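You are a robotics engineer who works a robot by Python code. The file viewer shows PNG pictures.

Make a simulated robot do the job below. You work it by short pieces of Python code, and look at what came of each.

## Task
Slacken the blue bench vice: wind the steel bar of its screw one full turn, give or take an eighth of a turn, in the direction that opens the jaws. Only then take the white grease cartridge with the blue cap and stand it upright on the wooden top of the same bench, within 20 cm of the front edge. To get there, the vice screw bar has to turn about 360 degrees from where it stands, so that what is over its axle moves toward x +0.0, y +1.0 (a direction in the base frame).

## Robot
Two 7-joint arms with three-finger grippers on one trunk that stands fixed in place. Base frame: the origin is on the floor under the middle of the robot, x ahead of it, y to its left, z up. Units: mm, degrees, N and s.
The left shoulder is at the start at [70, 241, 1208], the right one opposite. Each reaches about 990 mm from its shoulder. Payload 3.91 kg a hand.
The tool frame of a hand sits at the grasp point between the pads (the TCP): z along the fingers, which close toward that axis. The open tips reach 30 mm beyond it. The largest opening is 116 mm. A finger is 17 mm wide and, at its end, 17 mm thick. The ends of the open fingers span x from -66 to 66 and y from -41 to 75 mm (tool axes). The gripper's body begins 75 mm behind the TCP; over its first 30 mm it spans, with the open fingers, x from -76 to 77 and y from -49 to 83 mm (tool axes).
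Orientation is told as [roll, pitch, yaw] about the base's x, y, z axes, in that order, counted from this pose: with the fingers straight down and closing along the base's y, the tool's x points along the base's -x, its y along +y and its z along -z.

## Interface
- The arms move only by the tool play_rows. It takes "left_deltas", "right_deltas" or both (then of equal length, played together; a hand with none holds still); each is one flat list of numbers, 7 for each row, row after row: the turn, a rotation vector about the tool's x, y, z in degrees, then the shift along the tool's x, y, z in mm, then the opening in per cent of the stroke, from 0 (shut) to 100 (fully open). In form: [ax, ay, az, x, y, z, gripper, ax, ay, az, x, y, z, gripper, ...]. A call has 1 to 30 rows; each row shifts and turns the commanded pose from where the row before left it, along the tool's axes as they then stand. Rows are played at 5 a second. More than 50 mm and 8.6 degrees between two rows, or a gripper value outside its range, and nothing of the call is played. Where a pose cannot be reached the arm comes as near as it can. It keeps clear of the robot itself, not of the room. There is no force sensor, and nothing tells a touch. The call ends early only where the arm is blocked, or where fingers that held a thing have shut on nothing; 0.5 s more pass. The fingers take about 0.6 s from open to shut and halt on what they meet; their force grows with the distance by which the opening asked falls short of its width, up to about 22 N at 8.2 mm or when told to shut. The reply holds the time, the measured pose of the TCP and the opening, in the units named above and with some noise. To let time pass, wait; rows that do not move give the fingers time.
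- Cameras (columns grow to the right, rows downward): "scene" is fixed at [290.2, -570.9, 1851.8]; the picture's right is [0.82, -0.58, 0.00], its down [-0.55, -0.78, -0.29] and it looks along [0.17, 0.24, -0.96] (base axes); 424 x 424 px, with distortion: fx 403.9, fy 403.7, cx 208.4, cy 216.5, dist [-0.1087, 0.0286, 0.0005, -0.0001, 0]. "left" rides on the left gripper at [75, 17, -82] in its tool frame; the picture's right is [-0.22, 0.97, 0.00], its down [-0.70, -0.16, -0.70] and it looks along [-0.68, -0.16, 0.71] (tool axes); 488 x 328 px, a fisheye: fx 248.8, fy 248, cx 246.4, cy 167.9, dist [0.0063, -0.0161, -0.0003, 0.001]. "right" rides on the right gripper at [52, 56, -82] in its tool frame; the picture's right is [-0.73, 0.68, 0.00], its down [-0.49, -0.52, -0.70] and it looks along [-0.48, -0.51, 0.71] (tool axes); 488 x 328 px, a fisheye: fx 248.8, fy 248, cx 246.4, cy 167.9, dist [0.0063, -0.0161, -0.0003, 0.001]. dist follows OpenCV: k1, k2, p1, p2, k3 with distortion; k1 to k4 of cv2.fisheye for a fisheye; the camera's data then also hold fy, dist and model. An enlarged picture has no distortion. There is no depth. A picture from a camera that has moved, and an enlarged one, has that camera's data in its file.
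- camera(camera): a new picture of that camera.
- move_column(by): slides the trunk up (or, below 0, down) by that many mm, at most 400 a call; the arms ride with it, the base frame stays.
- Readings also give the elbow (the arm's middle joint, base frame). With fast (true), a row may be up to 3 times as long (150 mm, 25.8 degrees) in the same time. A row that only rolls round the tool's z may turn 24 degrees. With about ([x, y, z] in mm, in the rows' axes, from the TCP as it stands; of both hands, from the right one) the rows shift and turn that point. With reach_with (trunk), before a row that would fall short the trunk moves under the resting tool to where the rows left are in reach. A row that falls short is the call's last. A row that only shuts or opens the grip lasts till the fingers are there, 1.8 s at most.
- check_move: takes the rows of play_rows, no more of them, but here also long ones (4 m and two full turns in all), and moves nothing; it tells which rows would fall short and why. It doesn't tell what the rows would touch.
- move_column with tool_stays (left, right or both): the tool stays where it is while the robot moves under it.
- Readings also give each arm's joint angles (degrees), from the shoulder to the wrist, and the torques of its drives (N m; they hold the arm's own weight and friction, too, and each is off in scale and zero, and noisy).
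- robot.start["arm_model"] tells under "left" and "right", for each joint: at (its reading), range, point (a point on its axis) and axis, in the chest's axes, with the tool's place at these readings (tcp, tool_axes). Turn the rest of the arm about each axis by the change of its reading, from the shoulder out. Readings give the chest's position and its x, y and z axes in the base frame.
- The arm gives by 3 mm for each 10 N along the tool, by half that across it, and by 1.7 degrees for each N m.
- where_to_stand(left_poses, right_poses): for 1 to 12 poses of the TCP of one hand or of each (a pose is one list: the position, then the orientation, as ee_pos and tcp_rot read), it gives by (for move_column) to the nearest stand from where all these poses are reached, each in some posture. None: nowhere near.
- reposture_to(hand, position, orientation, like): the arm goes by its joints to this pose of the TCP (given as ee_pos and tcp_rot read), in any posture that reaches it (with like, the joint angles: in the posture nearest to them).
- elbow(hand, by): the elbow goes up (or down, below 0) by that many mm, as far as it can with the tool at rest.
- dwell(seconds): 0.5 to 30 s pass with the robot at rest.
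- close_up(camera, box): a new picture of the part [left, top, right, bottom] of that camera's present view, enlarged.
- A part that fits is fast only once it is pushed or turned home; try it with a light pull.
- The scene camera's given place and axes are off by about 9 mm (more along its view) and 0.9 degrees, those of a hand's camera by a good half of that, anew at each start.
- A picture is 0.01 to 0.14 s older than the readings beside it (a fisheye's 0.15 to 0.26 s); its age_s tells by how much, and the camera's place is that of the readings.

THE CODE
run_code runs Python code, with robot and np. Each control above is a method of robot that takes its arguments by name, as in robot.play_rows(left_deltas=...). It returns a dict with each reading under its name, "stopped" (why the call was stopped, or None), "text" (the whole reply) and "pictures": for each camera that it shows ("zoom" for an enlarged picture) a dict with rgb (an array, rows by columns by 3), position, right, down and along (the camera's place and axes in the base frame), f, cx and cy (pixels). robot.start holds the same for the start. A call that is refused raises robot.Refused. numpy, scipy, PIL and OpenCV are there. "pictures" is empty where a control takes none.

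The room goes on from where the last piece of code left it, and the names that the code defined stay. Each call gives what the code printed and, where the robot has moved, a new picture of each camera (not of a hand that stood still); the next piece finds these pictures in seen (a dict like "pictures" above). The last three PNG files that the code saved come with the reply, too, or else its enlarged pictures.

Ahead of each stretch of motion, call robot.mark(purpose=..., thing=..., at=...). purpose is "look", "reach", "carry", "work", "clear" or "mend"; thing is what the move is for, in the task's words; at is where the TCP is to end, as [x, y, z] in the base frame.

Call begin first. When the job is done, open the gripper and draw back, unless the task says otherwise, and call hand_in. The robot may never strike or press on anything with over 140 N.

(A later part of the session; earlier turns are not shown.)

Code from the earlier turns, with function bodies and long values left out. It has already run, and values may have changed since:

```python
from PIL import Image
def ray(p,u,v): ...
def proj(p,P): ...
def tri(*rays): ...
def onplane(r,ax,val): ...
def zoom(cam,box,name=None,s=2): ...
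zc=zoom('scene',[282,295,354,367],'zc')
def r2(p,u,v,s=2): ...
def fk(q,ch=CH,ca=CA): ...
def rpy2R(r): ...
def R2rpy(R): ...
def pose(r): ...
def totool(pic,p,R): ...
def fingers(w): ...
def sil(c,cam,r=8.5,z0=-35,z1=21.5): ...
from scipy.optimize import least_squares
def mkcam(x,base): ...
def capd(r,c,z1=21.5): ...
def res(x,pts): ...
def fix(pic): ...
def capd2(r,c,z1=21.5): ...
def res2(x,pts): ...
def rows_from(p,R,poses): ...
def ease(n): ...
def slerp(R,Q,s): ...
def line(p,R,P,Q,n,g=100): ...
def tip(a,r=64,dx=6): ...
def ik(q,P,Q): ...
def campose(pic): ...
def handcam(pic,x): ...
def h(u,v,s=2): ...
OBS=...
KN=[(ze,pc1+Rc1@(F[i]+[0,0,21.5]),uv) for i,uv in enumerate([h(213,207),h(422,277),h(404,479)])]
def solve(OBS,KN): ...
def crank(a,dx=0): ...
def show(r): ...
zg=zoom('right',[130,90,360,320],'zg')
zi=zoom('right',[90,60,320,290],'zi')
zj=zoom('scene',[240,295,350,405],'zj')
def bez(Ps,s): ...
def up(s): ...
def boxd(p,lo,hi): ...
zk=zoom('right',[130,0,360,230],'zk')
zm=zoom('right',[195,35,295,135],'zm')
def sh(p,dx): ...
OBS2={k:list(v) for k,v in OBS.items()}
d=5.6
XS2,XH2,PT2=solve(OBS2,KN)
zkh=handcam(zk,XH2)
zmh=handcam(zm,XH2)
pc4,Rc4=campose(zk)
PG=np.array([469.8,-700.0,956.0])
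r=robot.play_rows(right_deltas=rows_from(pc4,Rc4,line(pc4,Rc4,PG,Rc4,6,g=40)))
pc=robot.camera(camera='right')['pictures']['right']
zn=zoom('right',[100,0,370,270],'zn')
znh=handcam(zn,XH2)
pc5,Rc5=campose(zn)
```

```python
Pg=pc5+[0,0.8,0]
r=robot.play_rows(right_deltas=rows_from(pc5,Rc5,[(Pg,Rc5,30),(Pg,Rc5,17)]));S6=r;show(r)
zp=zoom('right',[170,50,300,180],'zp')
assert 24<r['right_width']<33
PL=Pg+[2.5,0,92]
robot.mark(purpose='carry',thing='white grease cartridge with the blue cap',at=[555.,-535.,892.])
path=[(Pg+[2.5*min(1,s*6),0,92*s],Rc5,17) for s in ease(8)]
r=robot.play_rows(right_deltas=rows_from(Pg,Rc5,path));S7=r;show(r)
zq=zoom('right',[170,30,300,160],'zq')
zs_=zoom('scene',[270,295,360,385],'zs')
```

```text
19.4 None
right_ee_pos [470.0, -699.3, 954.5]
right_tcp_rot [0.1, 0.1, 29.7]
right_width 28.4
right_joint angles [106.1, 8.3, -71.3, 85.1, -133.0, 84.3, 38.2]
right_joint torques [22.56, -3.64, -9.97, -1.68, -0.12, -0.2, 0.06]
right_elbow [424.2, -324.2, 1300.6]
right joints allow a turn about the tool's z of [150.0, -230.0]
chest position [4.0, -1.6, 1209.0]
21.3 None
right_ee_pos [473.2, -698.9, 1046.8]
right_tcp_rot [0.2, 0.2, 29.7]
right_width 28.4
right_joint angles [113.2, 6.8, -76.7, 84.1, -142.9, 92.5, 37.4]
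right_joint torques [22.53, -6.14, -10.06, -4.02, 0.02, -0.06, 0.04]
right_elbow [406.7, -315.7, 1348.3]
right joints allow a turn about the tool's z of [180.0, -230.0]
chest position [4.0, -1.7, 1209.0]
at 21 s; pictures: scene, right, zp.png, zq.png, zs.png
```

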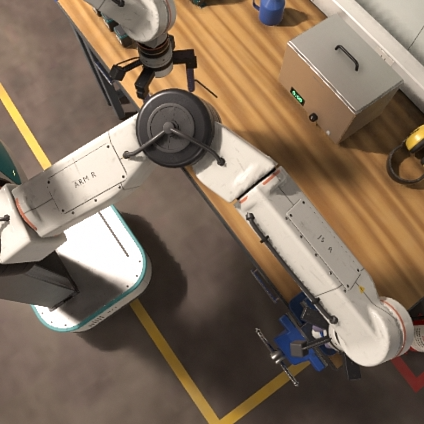

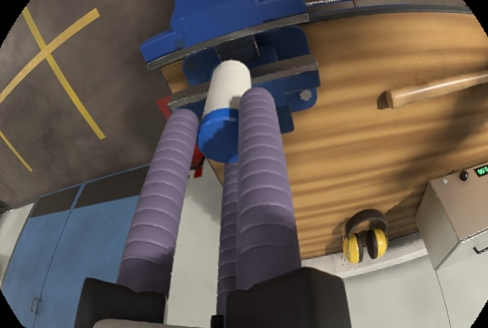

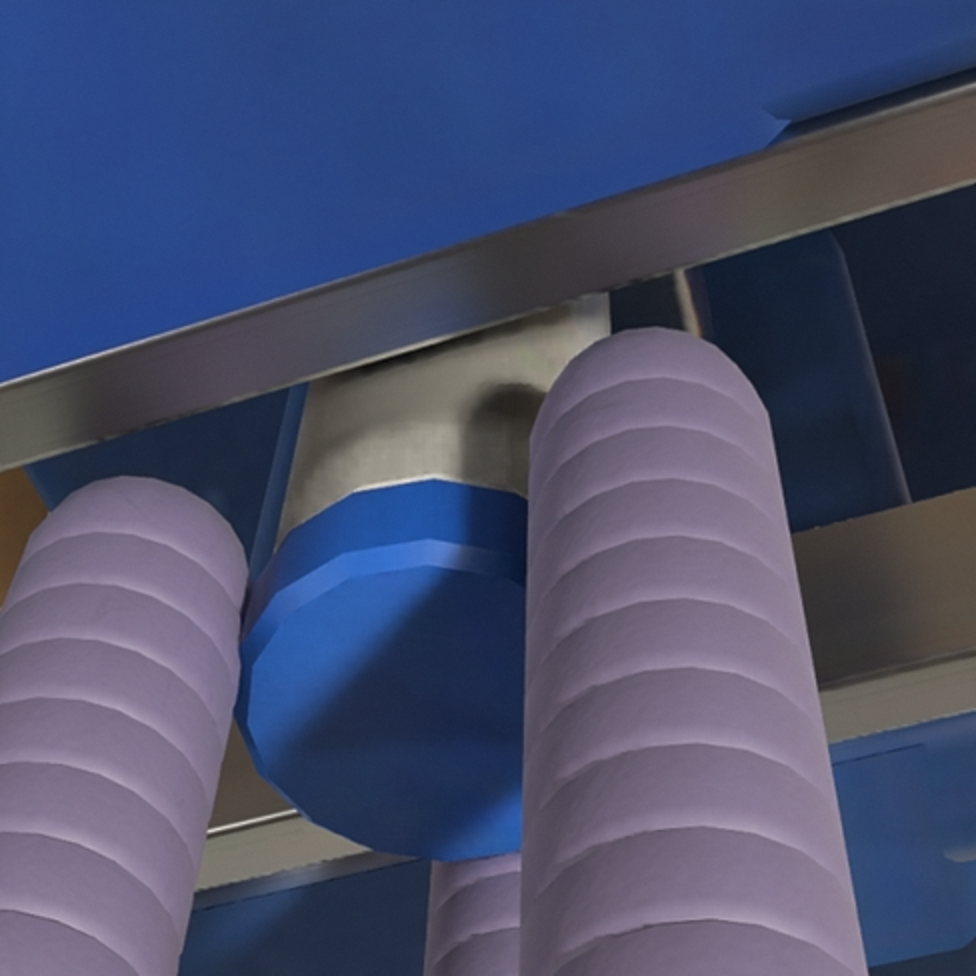

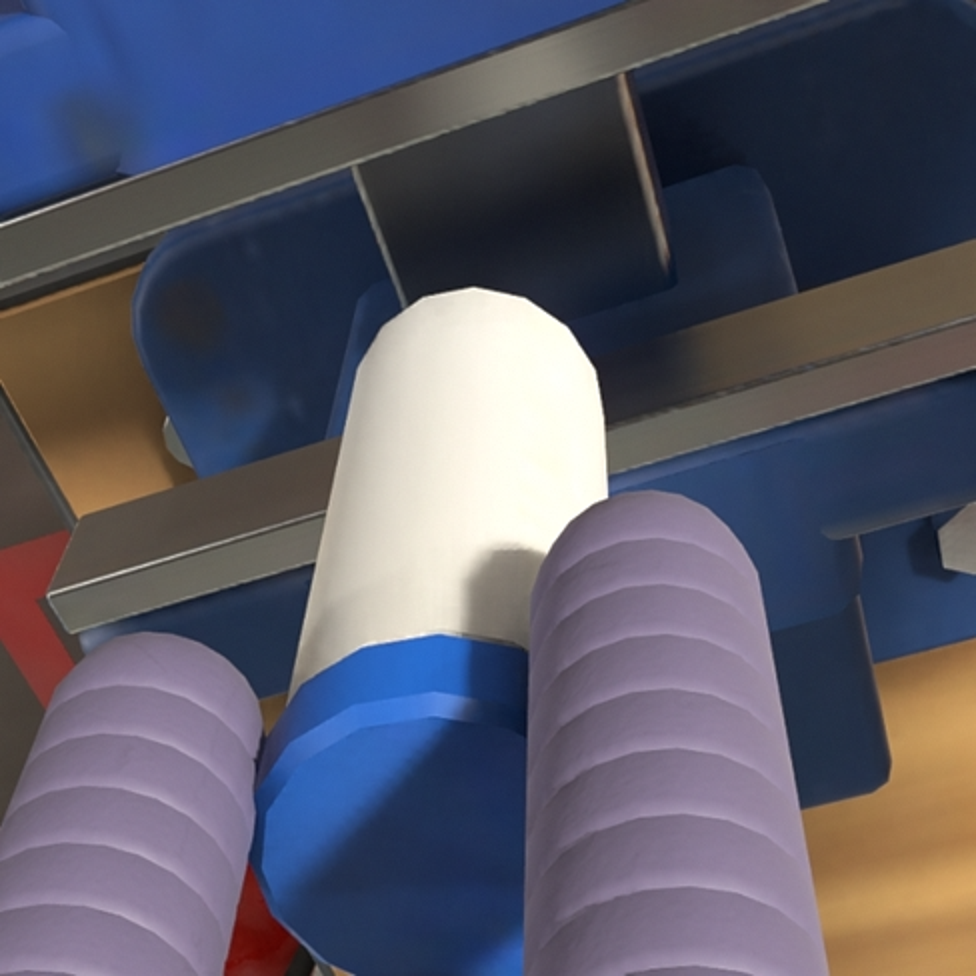

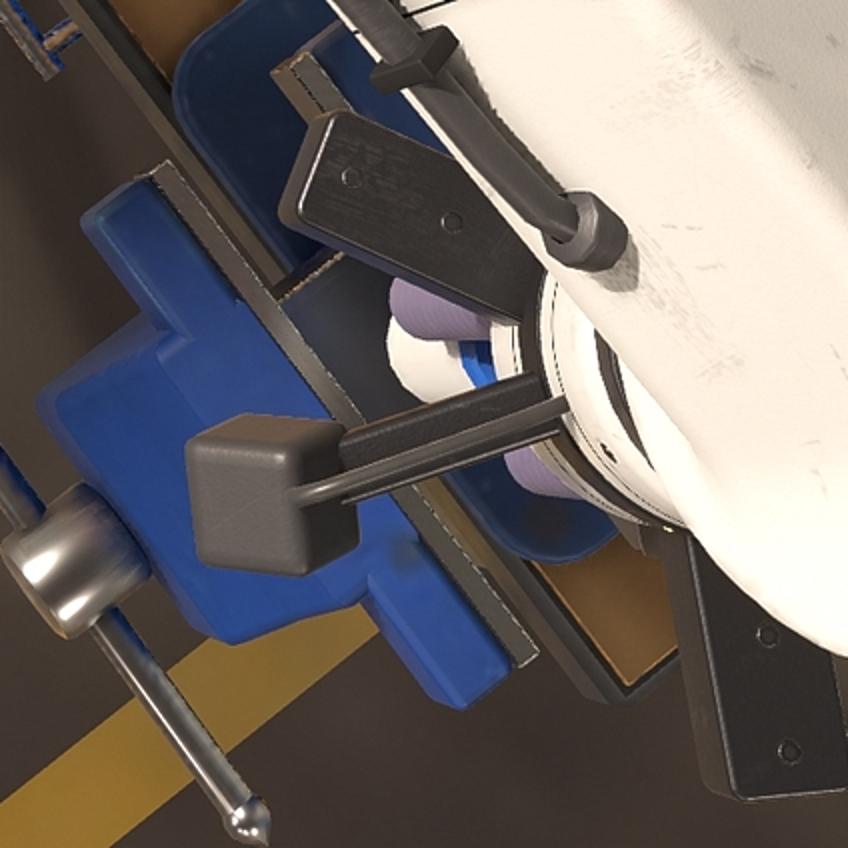

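```python
zqh=handcam(zq,XH2);pc7,Rc7=campose(zq);print(pc7,R2rpy(Rc7))
zqt=totool(zqh,pc7,Rc7)
bot=[(358,368),(384,325),(421,297),(473,287),(526,297),(569,327),(597,371)]
side=[(340,445),(297,660),(607,480),(604,420)]
capb=[(301,686),(361,650),(437,634),(520,646)]
def circ(P):
    P=np.array(P)[:,:2];s=least_squares(lambda x:np.linalg.norm(P-x[:2],axis=1)-x[2],np.r_[P.mean(0)-[5,5],15]);return s.x.round(2),np.abs(s.fun).max().round(2)
def op(r,z): o,d=r;return o+d*(z-o[2])/d[2]
for u,v in side:
    o,d=r2(zqt,u,v);n=np.cross(d,[0,0,1]);n/=np.linalg.norm(n);print('side',(o@n).round(2))
for z in (75,80,85,90,95,100):
    P=[op(r2(zqt,*uv),z) for uv in bot];print(z,np.linalg.norm(np.array(P)[:,:2],axis=1).round(1),'chord r',(np.linalg.norm(P[0]-P[-1])/2/np.sin(np.radians(67.5))).round(2),circ(P))
for z in (20,22,24,26):
    P=[op(r2(zqt,*uv),z) for uv in capb];print(z,np.linalg.norm(np.array(P)[:,:2],axis=1).round(1))
zcs=mkcam(XS2,zc);c0=op(r2(zcs,419,424),941.2)
for z in(855,860,865,870,875,880):print(z,[np.linalg.norm((op(r2(zcs,*uv),z)-c0)[:2]).round(1) for uv in[(267,395),(283,372),(305,360)]])
print('slide',tri(r2(zqh,673,283),r2(zmh,657,410)))
for z in(855,865,875):print(z,op(r2(zqh,627,85),z).round(1),op(r2(zqh,358,178),z).round(1),op(r2(zcs,285,321),z).round(1),op(r2(zcs,382,520),z).round(1))
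print('hammer',onplane(ray(handcam(seen['right'],XH2),389,99),2,815))
```

```text
[ 470.69681473 -697.68690246 1048.07243464] [ 0.05946717  0.40942847 29.78694899]
side -13.59
side -13.31
side 14.17
side 14.12
75 [15.7 17.5 18.8 19.4 19.4 18.7 17.3] chord r 12.72 (array([ 3.7 ,  5.75, 12.68]), np.float64(0.06))
80 [14.7 16.  17.1 17.5 17.6 17.1 16. ] chord r 13.12 (array([ 2.36,  3.91, 13.08]), np.float64(0.07))
85 [13.9 14.7 15.4 15.6 15.8 15.5 15. ] chord r 13.53 (array([ 1.01,  2.07, 13.49]), np.float64(0.07))
90 [13.5 13.5 13.8 13.8 14.  14.1 14.2] chord r 13.94 (array([-0.33,  0.22, 13.89]), np.float64(0.07))
95 [13.5 12.6 12.2 11.9 12.3 12.9 13.7] chord r 14.35 (array([-1.67, -1.62, 14.3 ]), np.float64(0.07))
100 [13.8 11.9 10.8 10.1 10.6 11.8 13.6] chord r 14.75 (array([-3.02, -3.46, 14.71]), np.float64(0.08))
20 [14.8 15.1 15.5 15.9]
22 [14.1 14.  14.3 14.8]
24 [13.6 13.  13.1 13.6]
26 [13.1 12.  11.8 12.5]
855 [np.float64(11.9), np.float64(12.8), np.float64(13.7)]
860 [np.float64(12.8), np.float64(13.3), np.float64(13.8)]
865 [np.float64(13.7), np.float64(13.9), np.float64(13.9)]
870 [np.float64(14.7), np.float64(14.5), np.float64(14.2)]
875 [np.float64(15.6), np.float64(15.2), np.float64(14.5)]
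880 [np.float64(16.6), np.float64(16.0), np.float64(14.9)]
slide (array([ 499.8, -678.8,  856.4]), [0.3, 0.3])
855 [ 469.9 -677.9  855. ] [ 470.1 -722.4  855. ] [ 484.  -678.4  855. ] [ 474.9 -721.5  855. ]
865 [ 467.4 -677.5  865. ] [ 467.5 -720.4  865. ] [ 482.  -677.3  865. ] [ 473. -720.  865.]
875 [ 464.9 -677.   875. ] [ 465.  -718.3  875. ] [ 480.  -676.3  875. ] [ 471.1 -718.5  875. ]
hammer [ 620.1 -497.4  815. ]
at 21 s; pictures: none, as the robot has not moved
```

```python
Pst=np.array([471.8,-698.4,1047.8]);PP=np.array([555.,-535,897])
ctrl=[Pst,np.array([520,-600,1060.]),np.array([555,-530,1050.]),np.array([555,-535,960.]),PP]
RP=rpy2R([0,0,29.8])
path=[(bez(ctrl,s),slerp(Rc7,RP,s),17) for s in ease(15)]
for P,_,_ in path: print(P.round(0),round(boxd(P-[0,0,90],[430,-772,800],[610,-615,926])-14))
r=robot.play_rows(right_deltas=rows_from(Pst,Rc7,path));S8=r;show(r)
zt=zoom('right',[170,30,300,160],'zt');print(campose(zt)[0],R2rpy(campose(zt)[1]))
zu=zoom('scene',[240,215,350,325],'zu')
zv=zoom('right',[80,0,310,200],'zv')
```

```text
[ 474. -693. 1048.] 18
[ 481. -680. 1050.] 20
[ 491. -660. 1051.] 21
[ 503. -635. 1051.] 21
[ 515. -610. 1048.] 19
[ 527. -587. 1041.] 23
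[ 537. -568. 1028.] 35
[ 545. -553. 1011.] 48
[ 550. -543.  990.] 58
[ 553. -538.  967.] 63
[ 554. -536.  944.] 65
[ 555. -535.  924.] 66
[ 555. -535.  910.] 66
[ 555. -535.  900.] 66
[ 555. -535.  897.] 66
24.8 None
right_ee_pos [555.0, -534.8, 895.4]
right_tcp_rot [0.1, -0.1, 29.8]
right_width 28.4
right_joint angles [99.1, -13.5, -67.9, 93.4, -121.6, 82.7, 49.7]
right_joint torques [26.55, -1.94, -10.94, -0.25, 0.18, -0.2, 0.05]
right_elbow [435.5, -186.9, 1254.1]
right joints allow a turn about the tool's z of [130.0, -260.0]
chest position [4.9, -2.1, 1208.2]
[ 555.09259522 -533.81472236  897.3684919 ] [ 0.15648088 -0.1332192  29.75928123]
at 25 s; pictures: scene, right, zt.png, zu.png, zv.png
```

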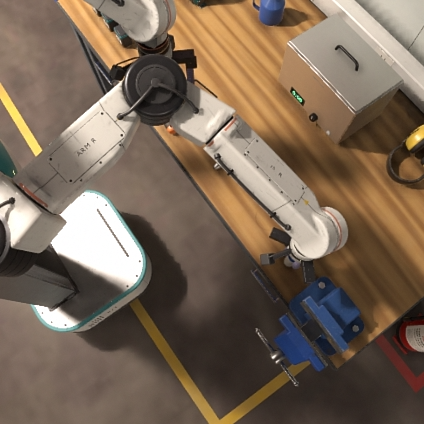

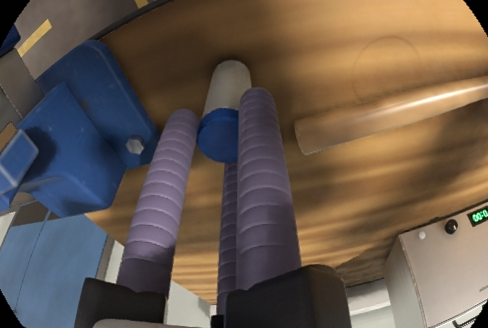

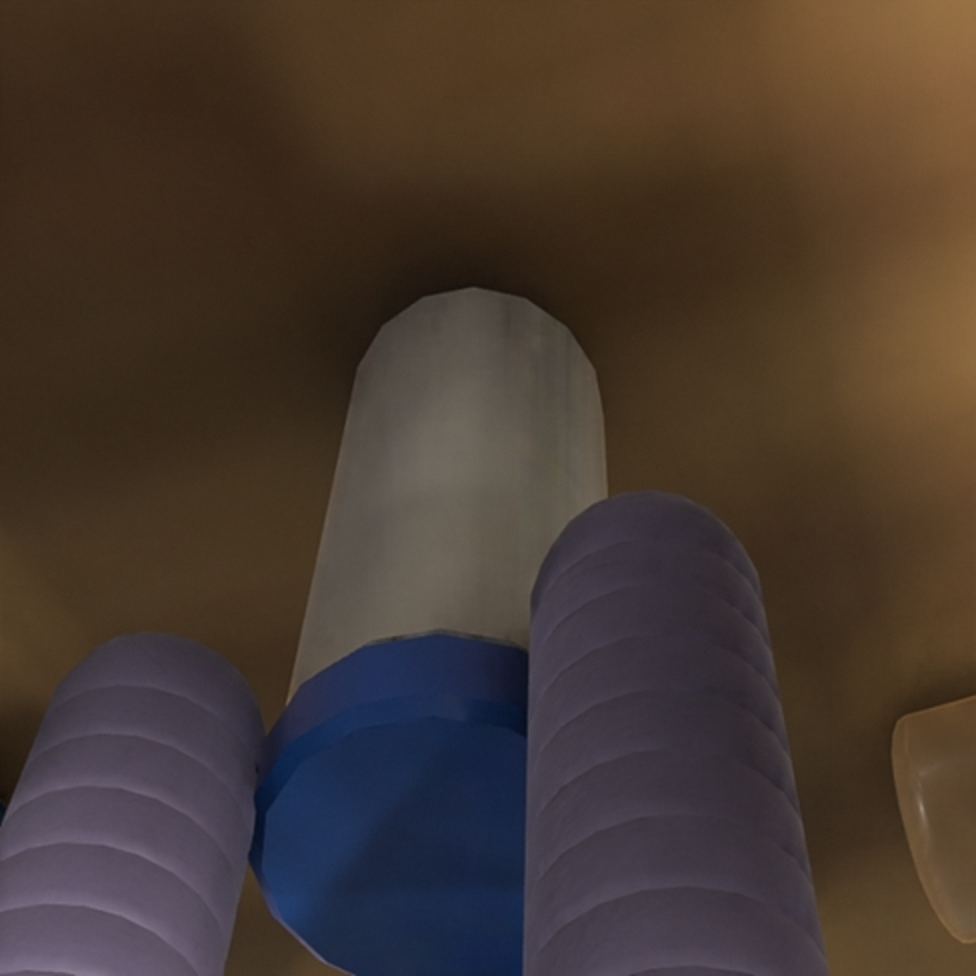

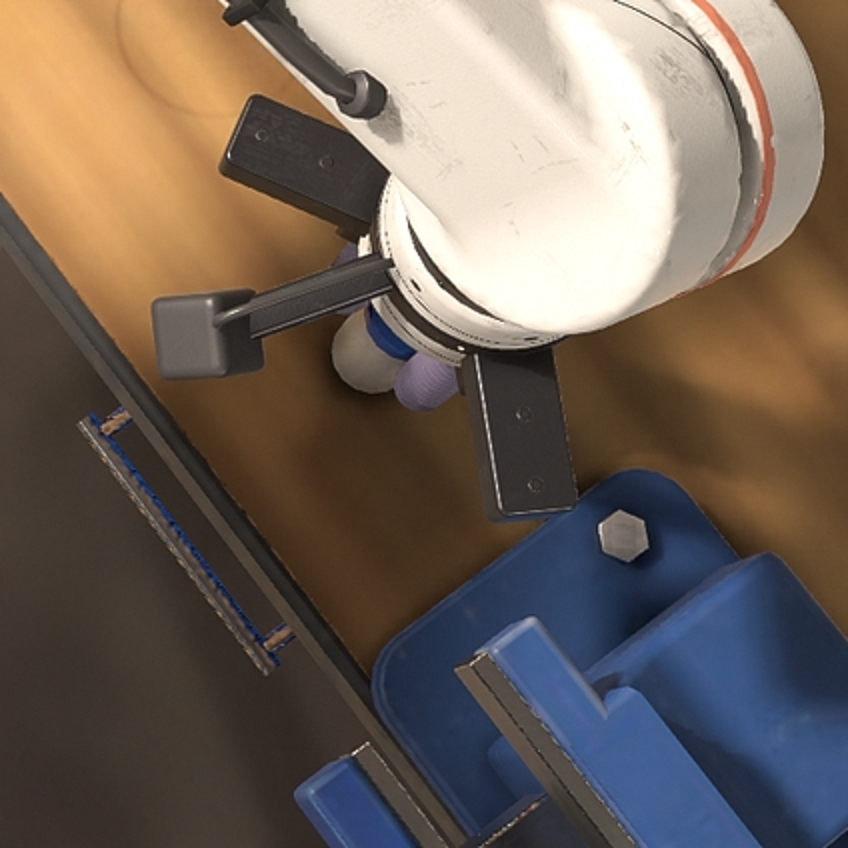

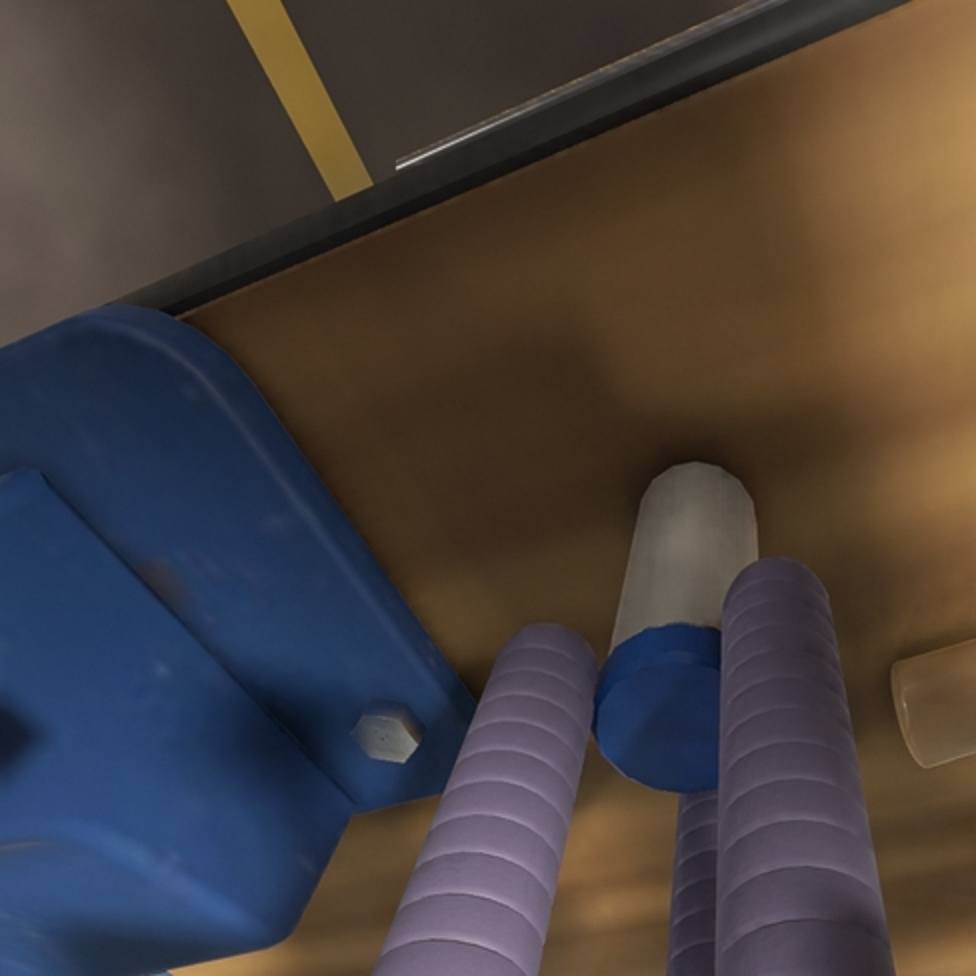

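```python
PD=PP-[0,0,7.5]
r=robot.play_rows(right_deltas=rows_from(PP,RP,line(PP,RP,PD,RP,3,g=17)));S9=r;show(r)
zw=zoom('right',[170,30,300,160],'zw');print(campose(zw)[0],R2rpy(campose(zw)[1]))
```

```text
25.5 None
right_ee_pos [555.3, -534.7, 893.0]
right_tcp_rot [0.1, -0.1, 29.8]
right_width 28.4
right_joint angles [98.6, -13.3, -67.8, 92.9, -121.3, 82.5, 50.0]
right_joint torques [22.2, -1.08, -8.96, -0.13, 0.1, -0.33, 0.13]
right_elbow [436.8, -183.3, 1254.6]
right joints allow a turn about the tool's z of [130.0, -260.0]
chest position [4.3, -0.4, 1208.8]
[ 556.07239283 -533.47267967  894.3002079 ] [-0.0526207  -0.16352339 29.7442114 ]
at 25 s; pictures: scene, right, zw.png
```

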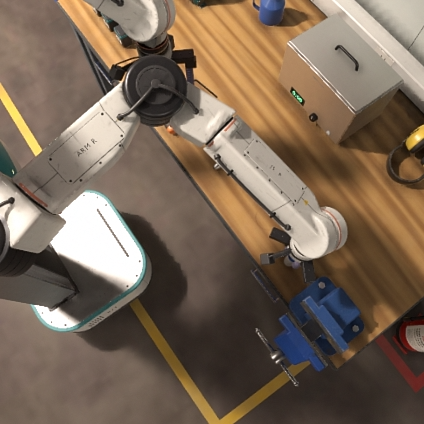

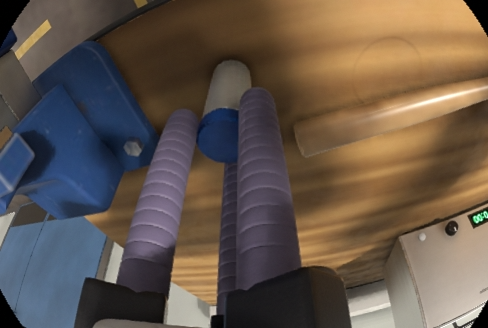

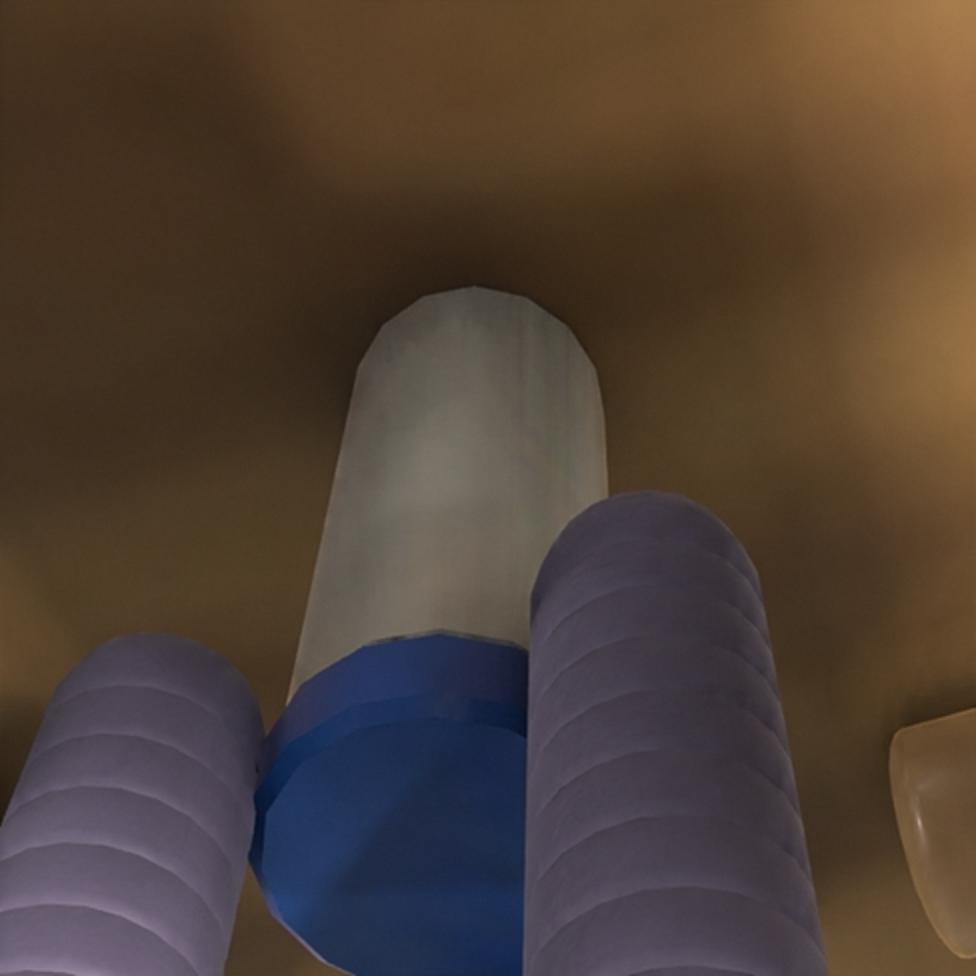

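```python
PE=np.array([480.,-535,1040])
robot.mark(purpose='clear',thing='white grease cartridge with the blue cap',at=[float(v) for v in PE])
P1=PD+[0,0,3]
path=[(PD+[0,0,2.5],RP,23),(P1,RP,32),(P1,RP,48),(P1+[0,0,1],RP,65)]
ctrl=[P1+[0,0,1],P1+[0,0,80],np.array([540,-535,1025.]),PE]
path+=[(bez(ctrl,s),RP,min(100,78+12*i)) for i,s in enumerate(ease(9))]
r=robot.play_rows(right_deltas=rows_from(PD,RP,path));S10=r;show(r)
zx=zoom('right',[60,0,330,230],'zx')
zy=zoom('scene',[225,225,395,395],'zy')
```

```text
28.9 None
right_ee_pos [481.2, -536.6, 1039.3]
right_tcp_rot [0.0, -0.2, 29.8]
right_width 116.1
right_joint angles [115.3, -17.3, -73.1, 107.2, -137.2, 89.7, 40.2]
right_joint torques [22.12, -2.35, -10.33, -3.24, 0.02, -0.02, 0.13]
right_elbow [403.1, -159.6, 1356.1]
right joints allow a turn about the tool's z of [120.0, -240.0]
chest position [4.9, -1.0, 1208.4]
at 29 s; pictures: scene, right, zx.png, zy.png
```

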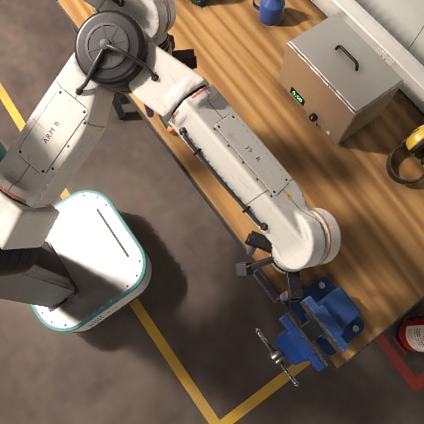

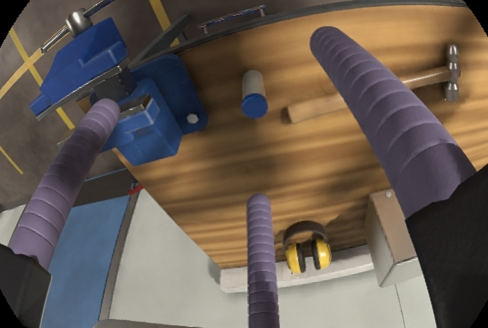

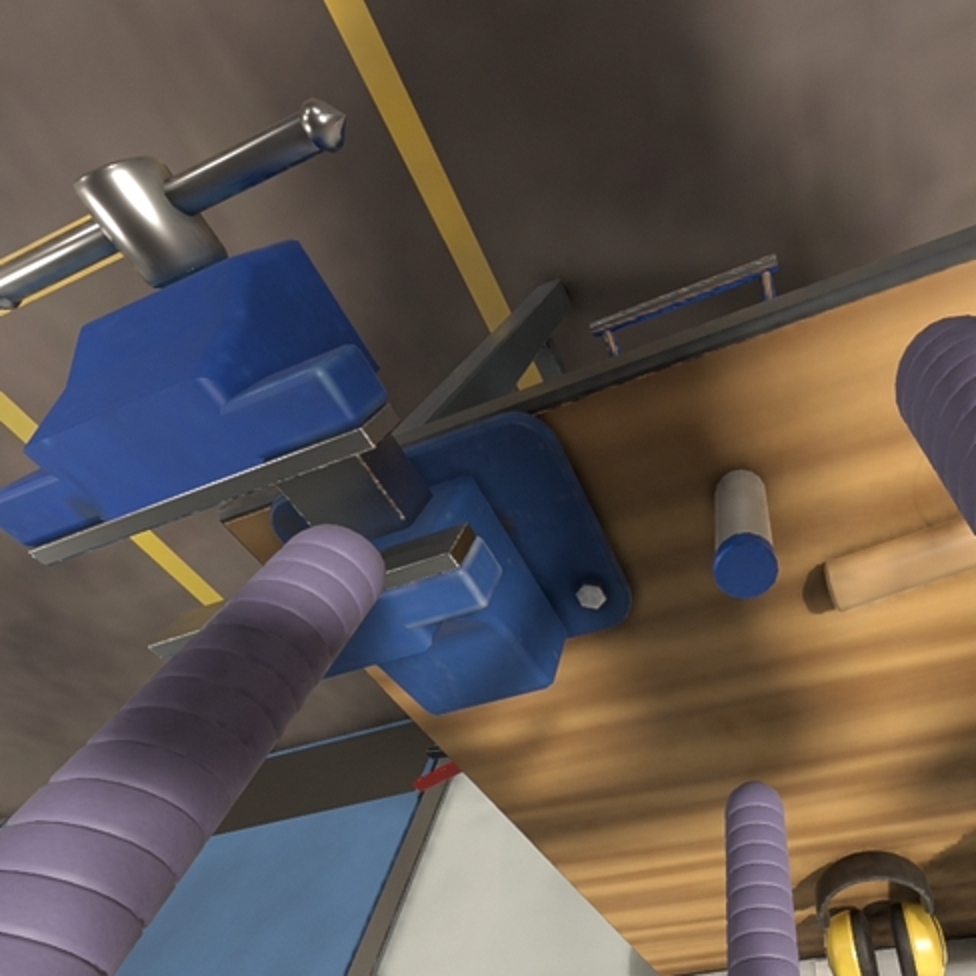

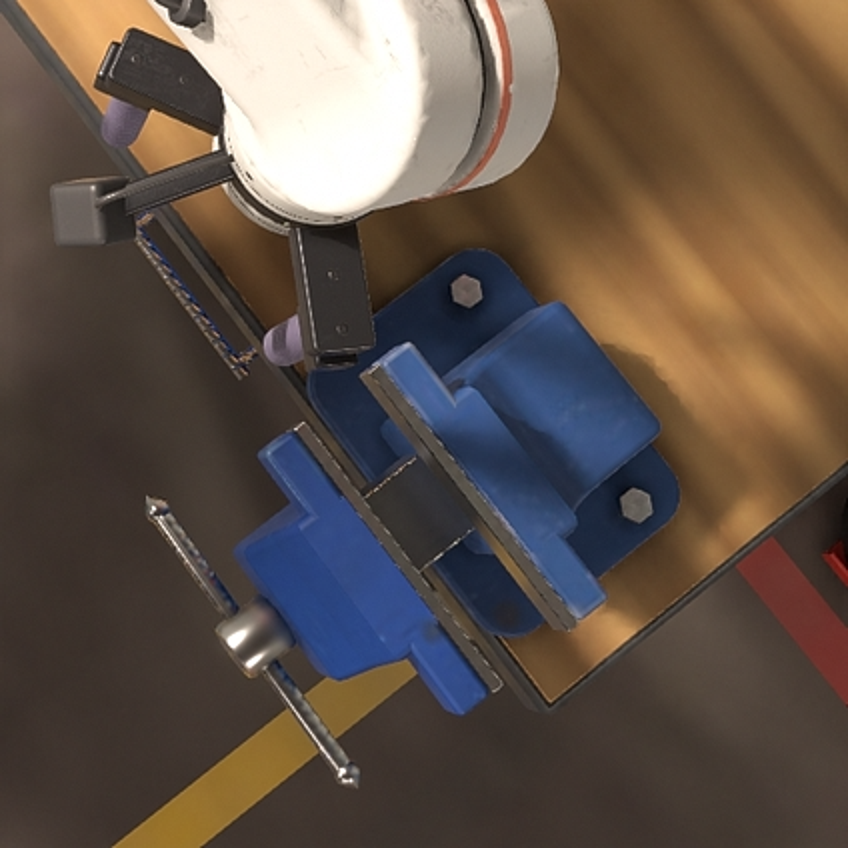

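```python
zxh=handcam(zx,XH2);zys=mkcam(XS2,zy)
print('cap',onplane(r2(zxh,745,570),2,879),'foot front',onplane(r2(zxh,741,470),2,803),'edge',onplane(r2(zxh,700,355),2,803))
print('ballL',tri(r2(zxh,322,125),r2(zys,156,508)))
```

```text
cap [ 554.4 -536.2  879. ] foot front [ 541.  -532.1  803. ] edge [ 483.4 -535.7  803. ]
ballL (array([ 376.3, -622.4,  857.6]), [0.1, 0.1])
at 29 s; pictures: none, as the robot has not moved
```

```python
zj2=zoom('scene',[240,295,350,405])
Image.fromarray(np.hstack([zj['rgb'],zj2['rgb']])).resize((1696,848),Image.BICUBIC).save('cmp.png')
print(onplane(r2(mkcam(XS2,zj),136,265),2,847),onplane(r2(zys,156,508),2,847))
```

```text
[ 377.6 -623.7  847. ] [ 377.3 -622.9  847. ]
at 29 s; pictures: cmp.png
```

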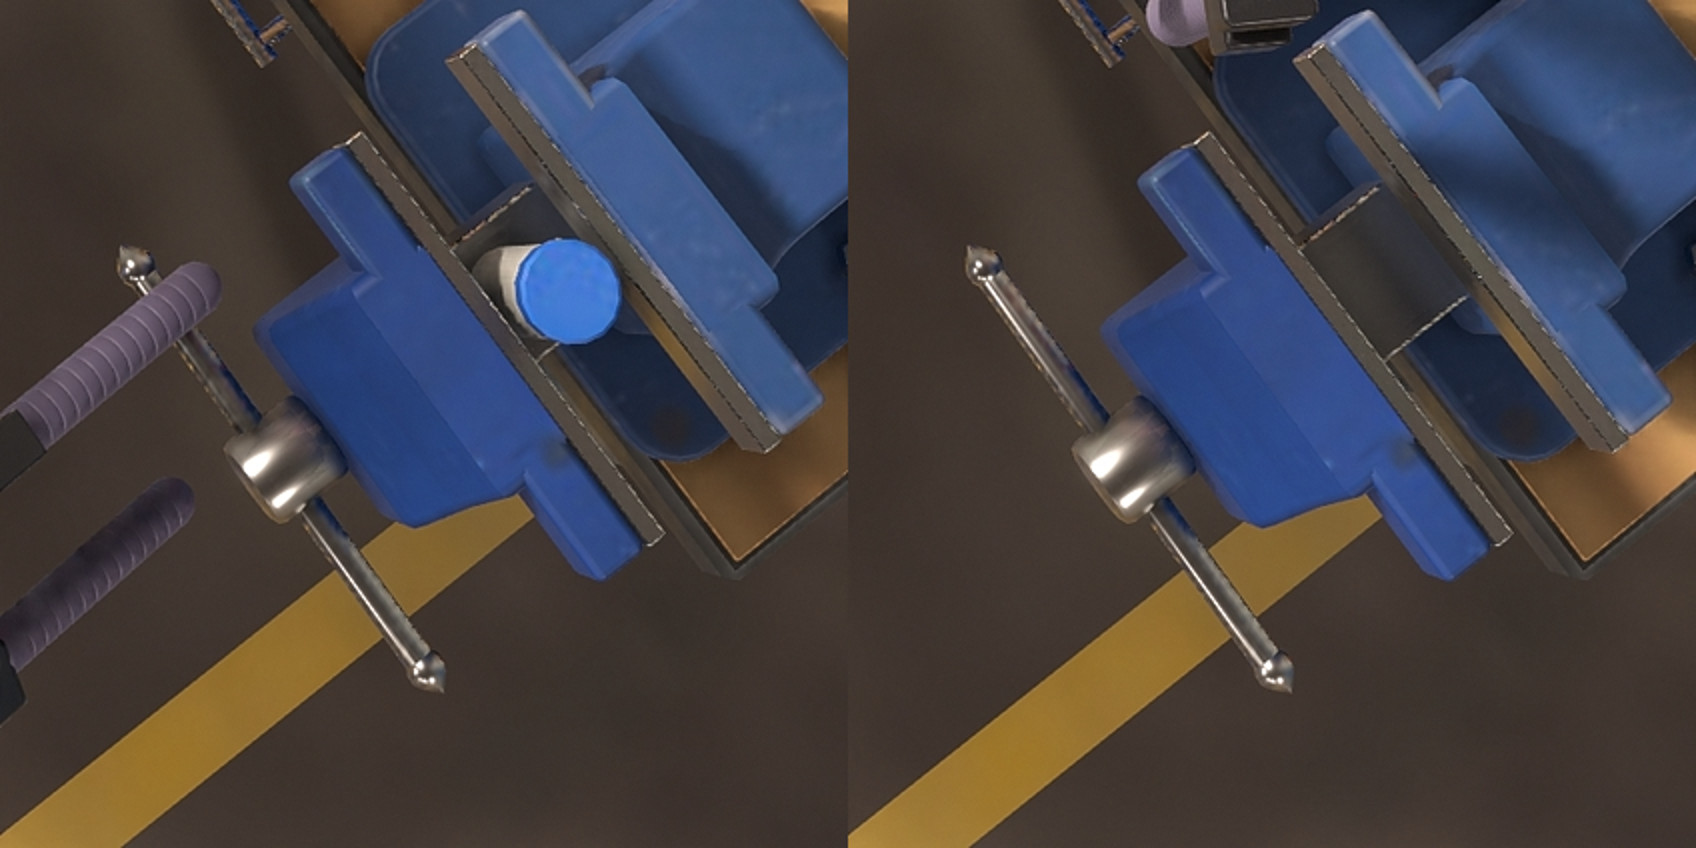

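Request:
hand_in()

```text
Handed in.
```

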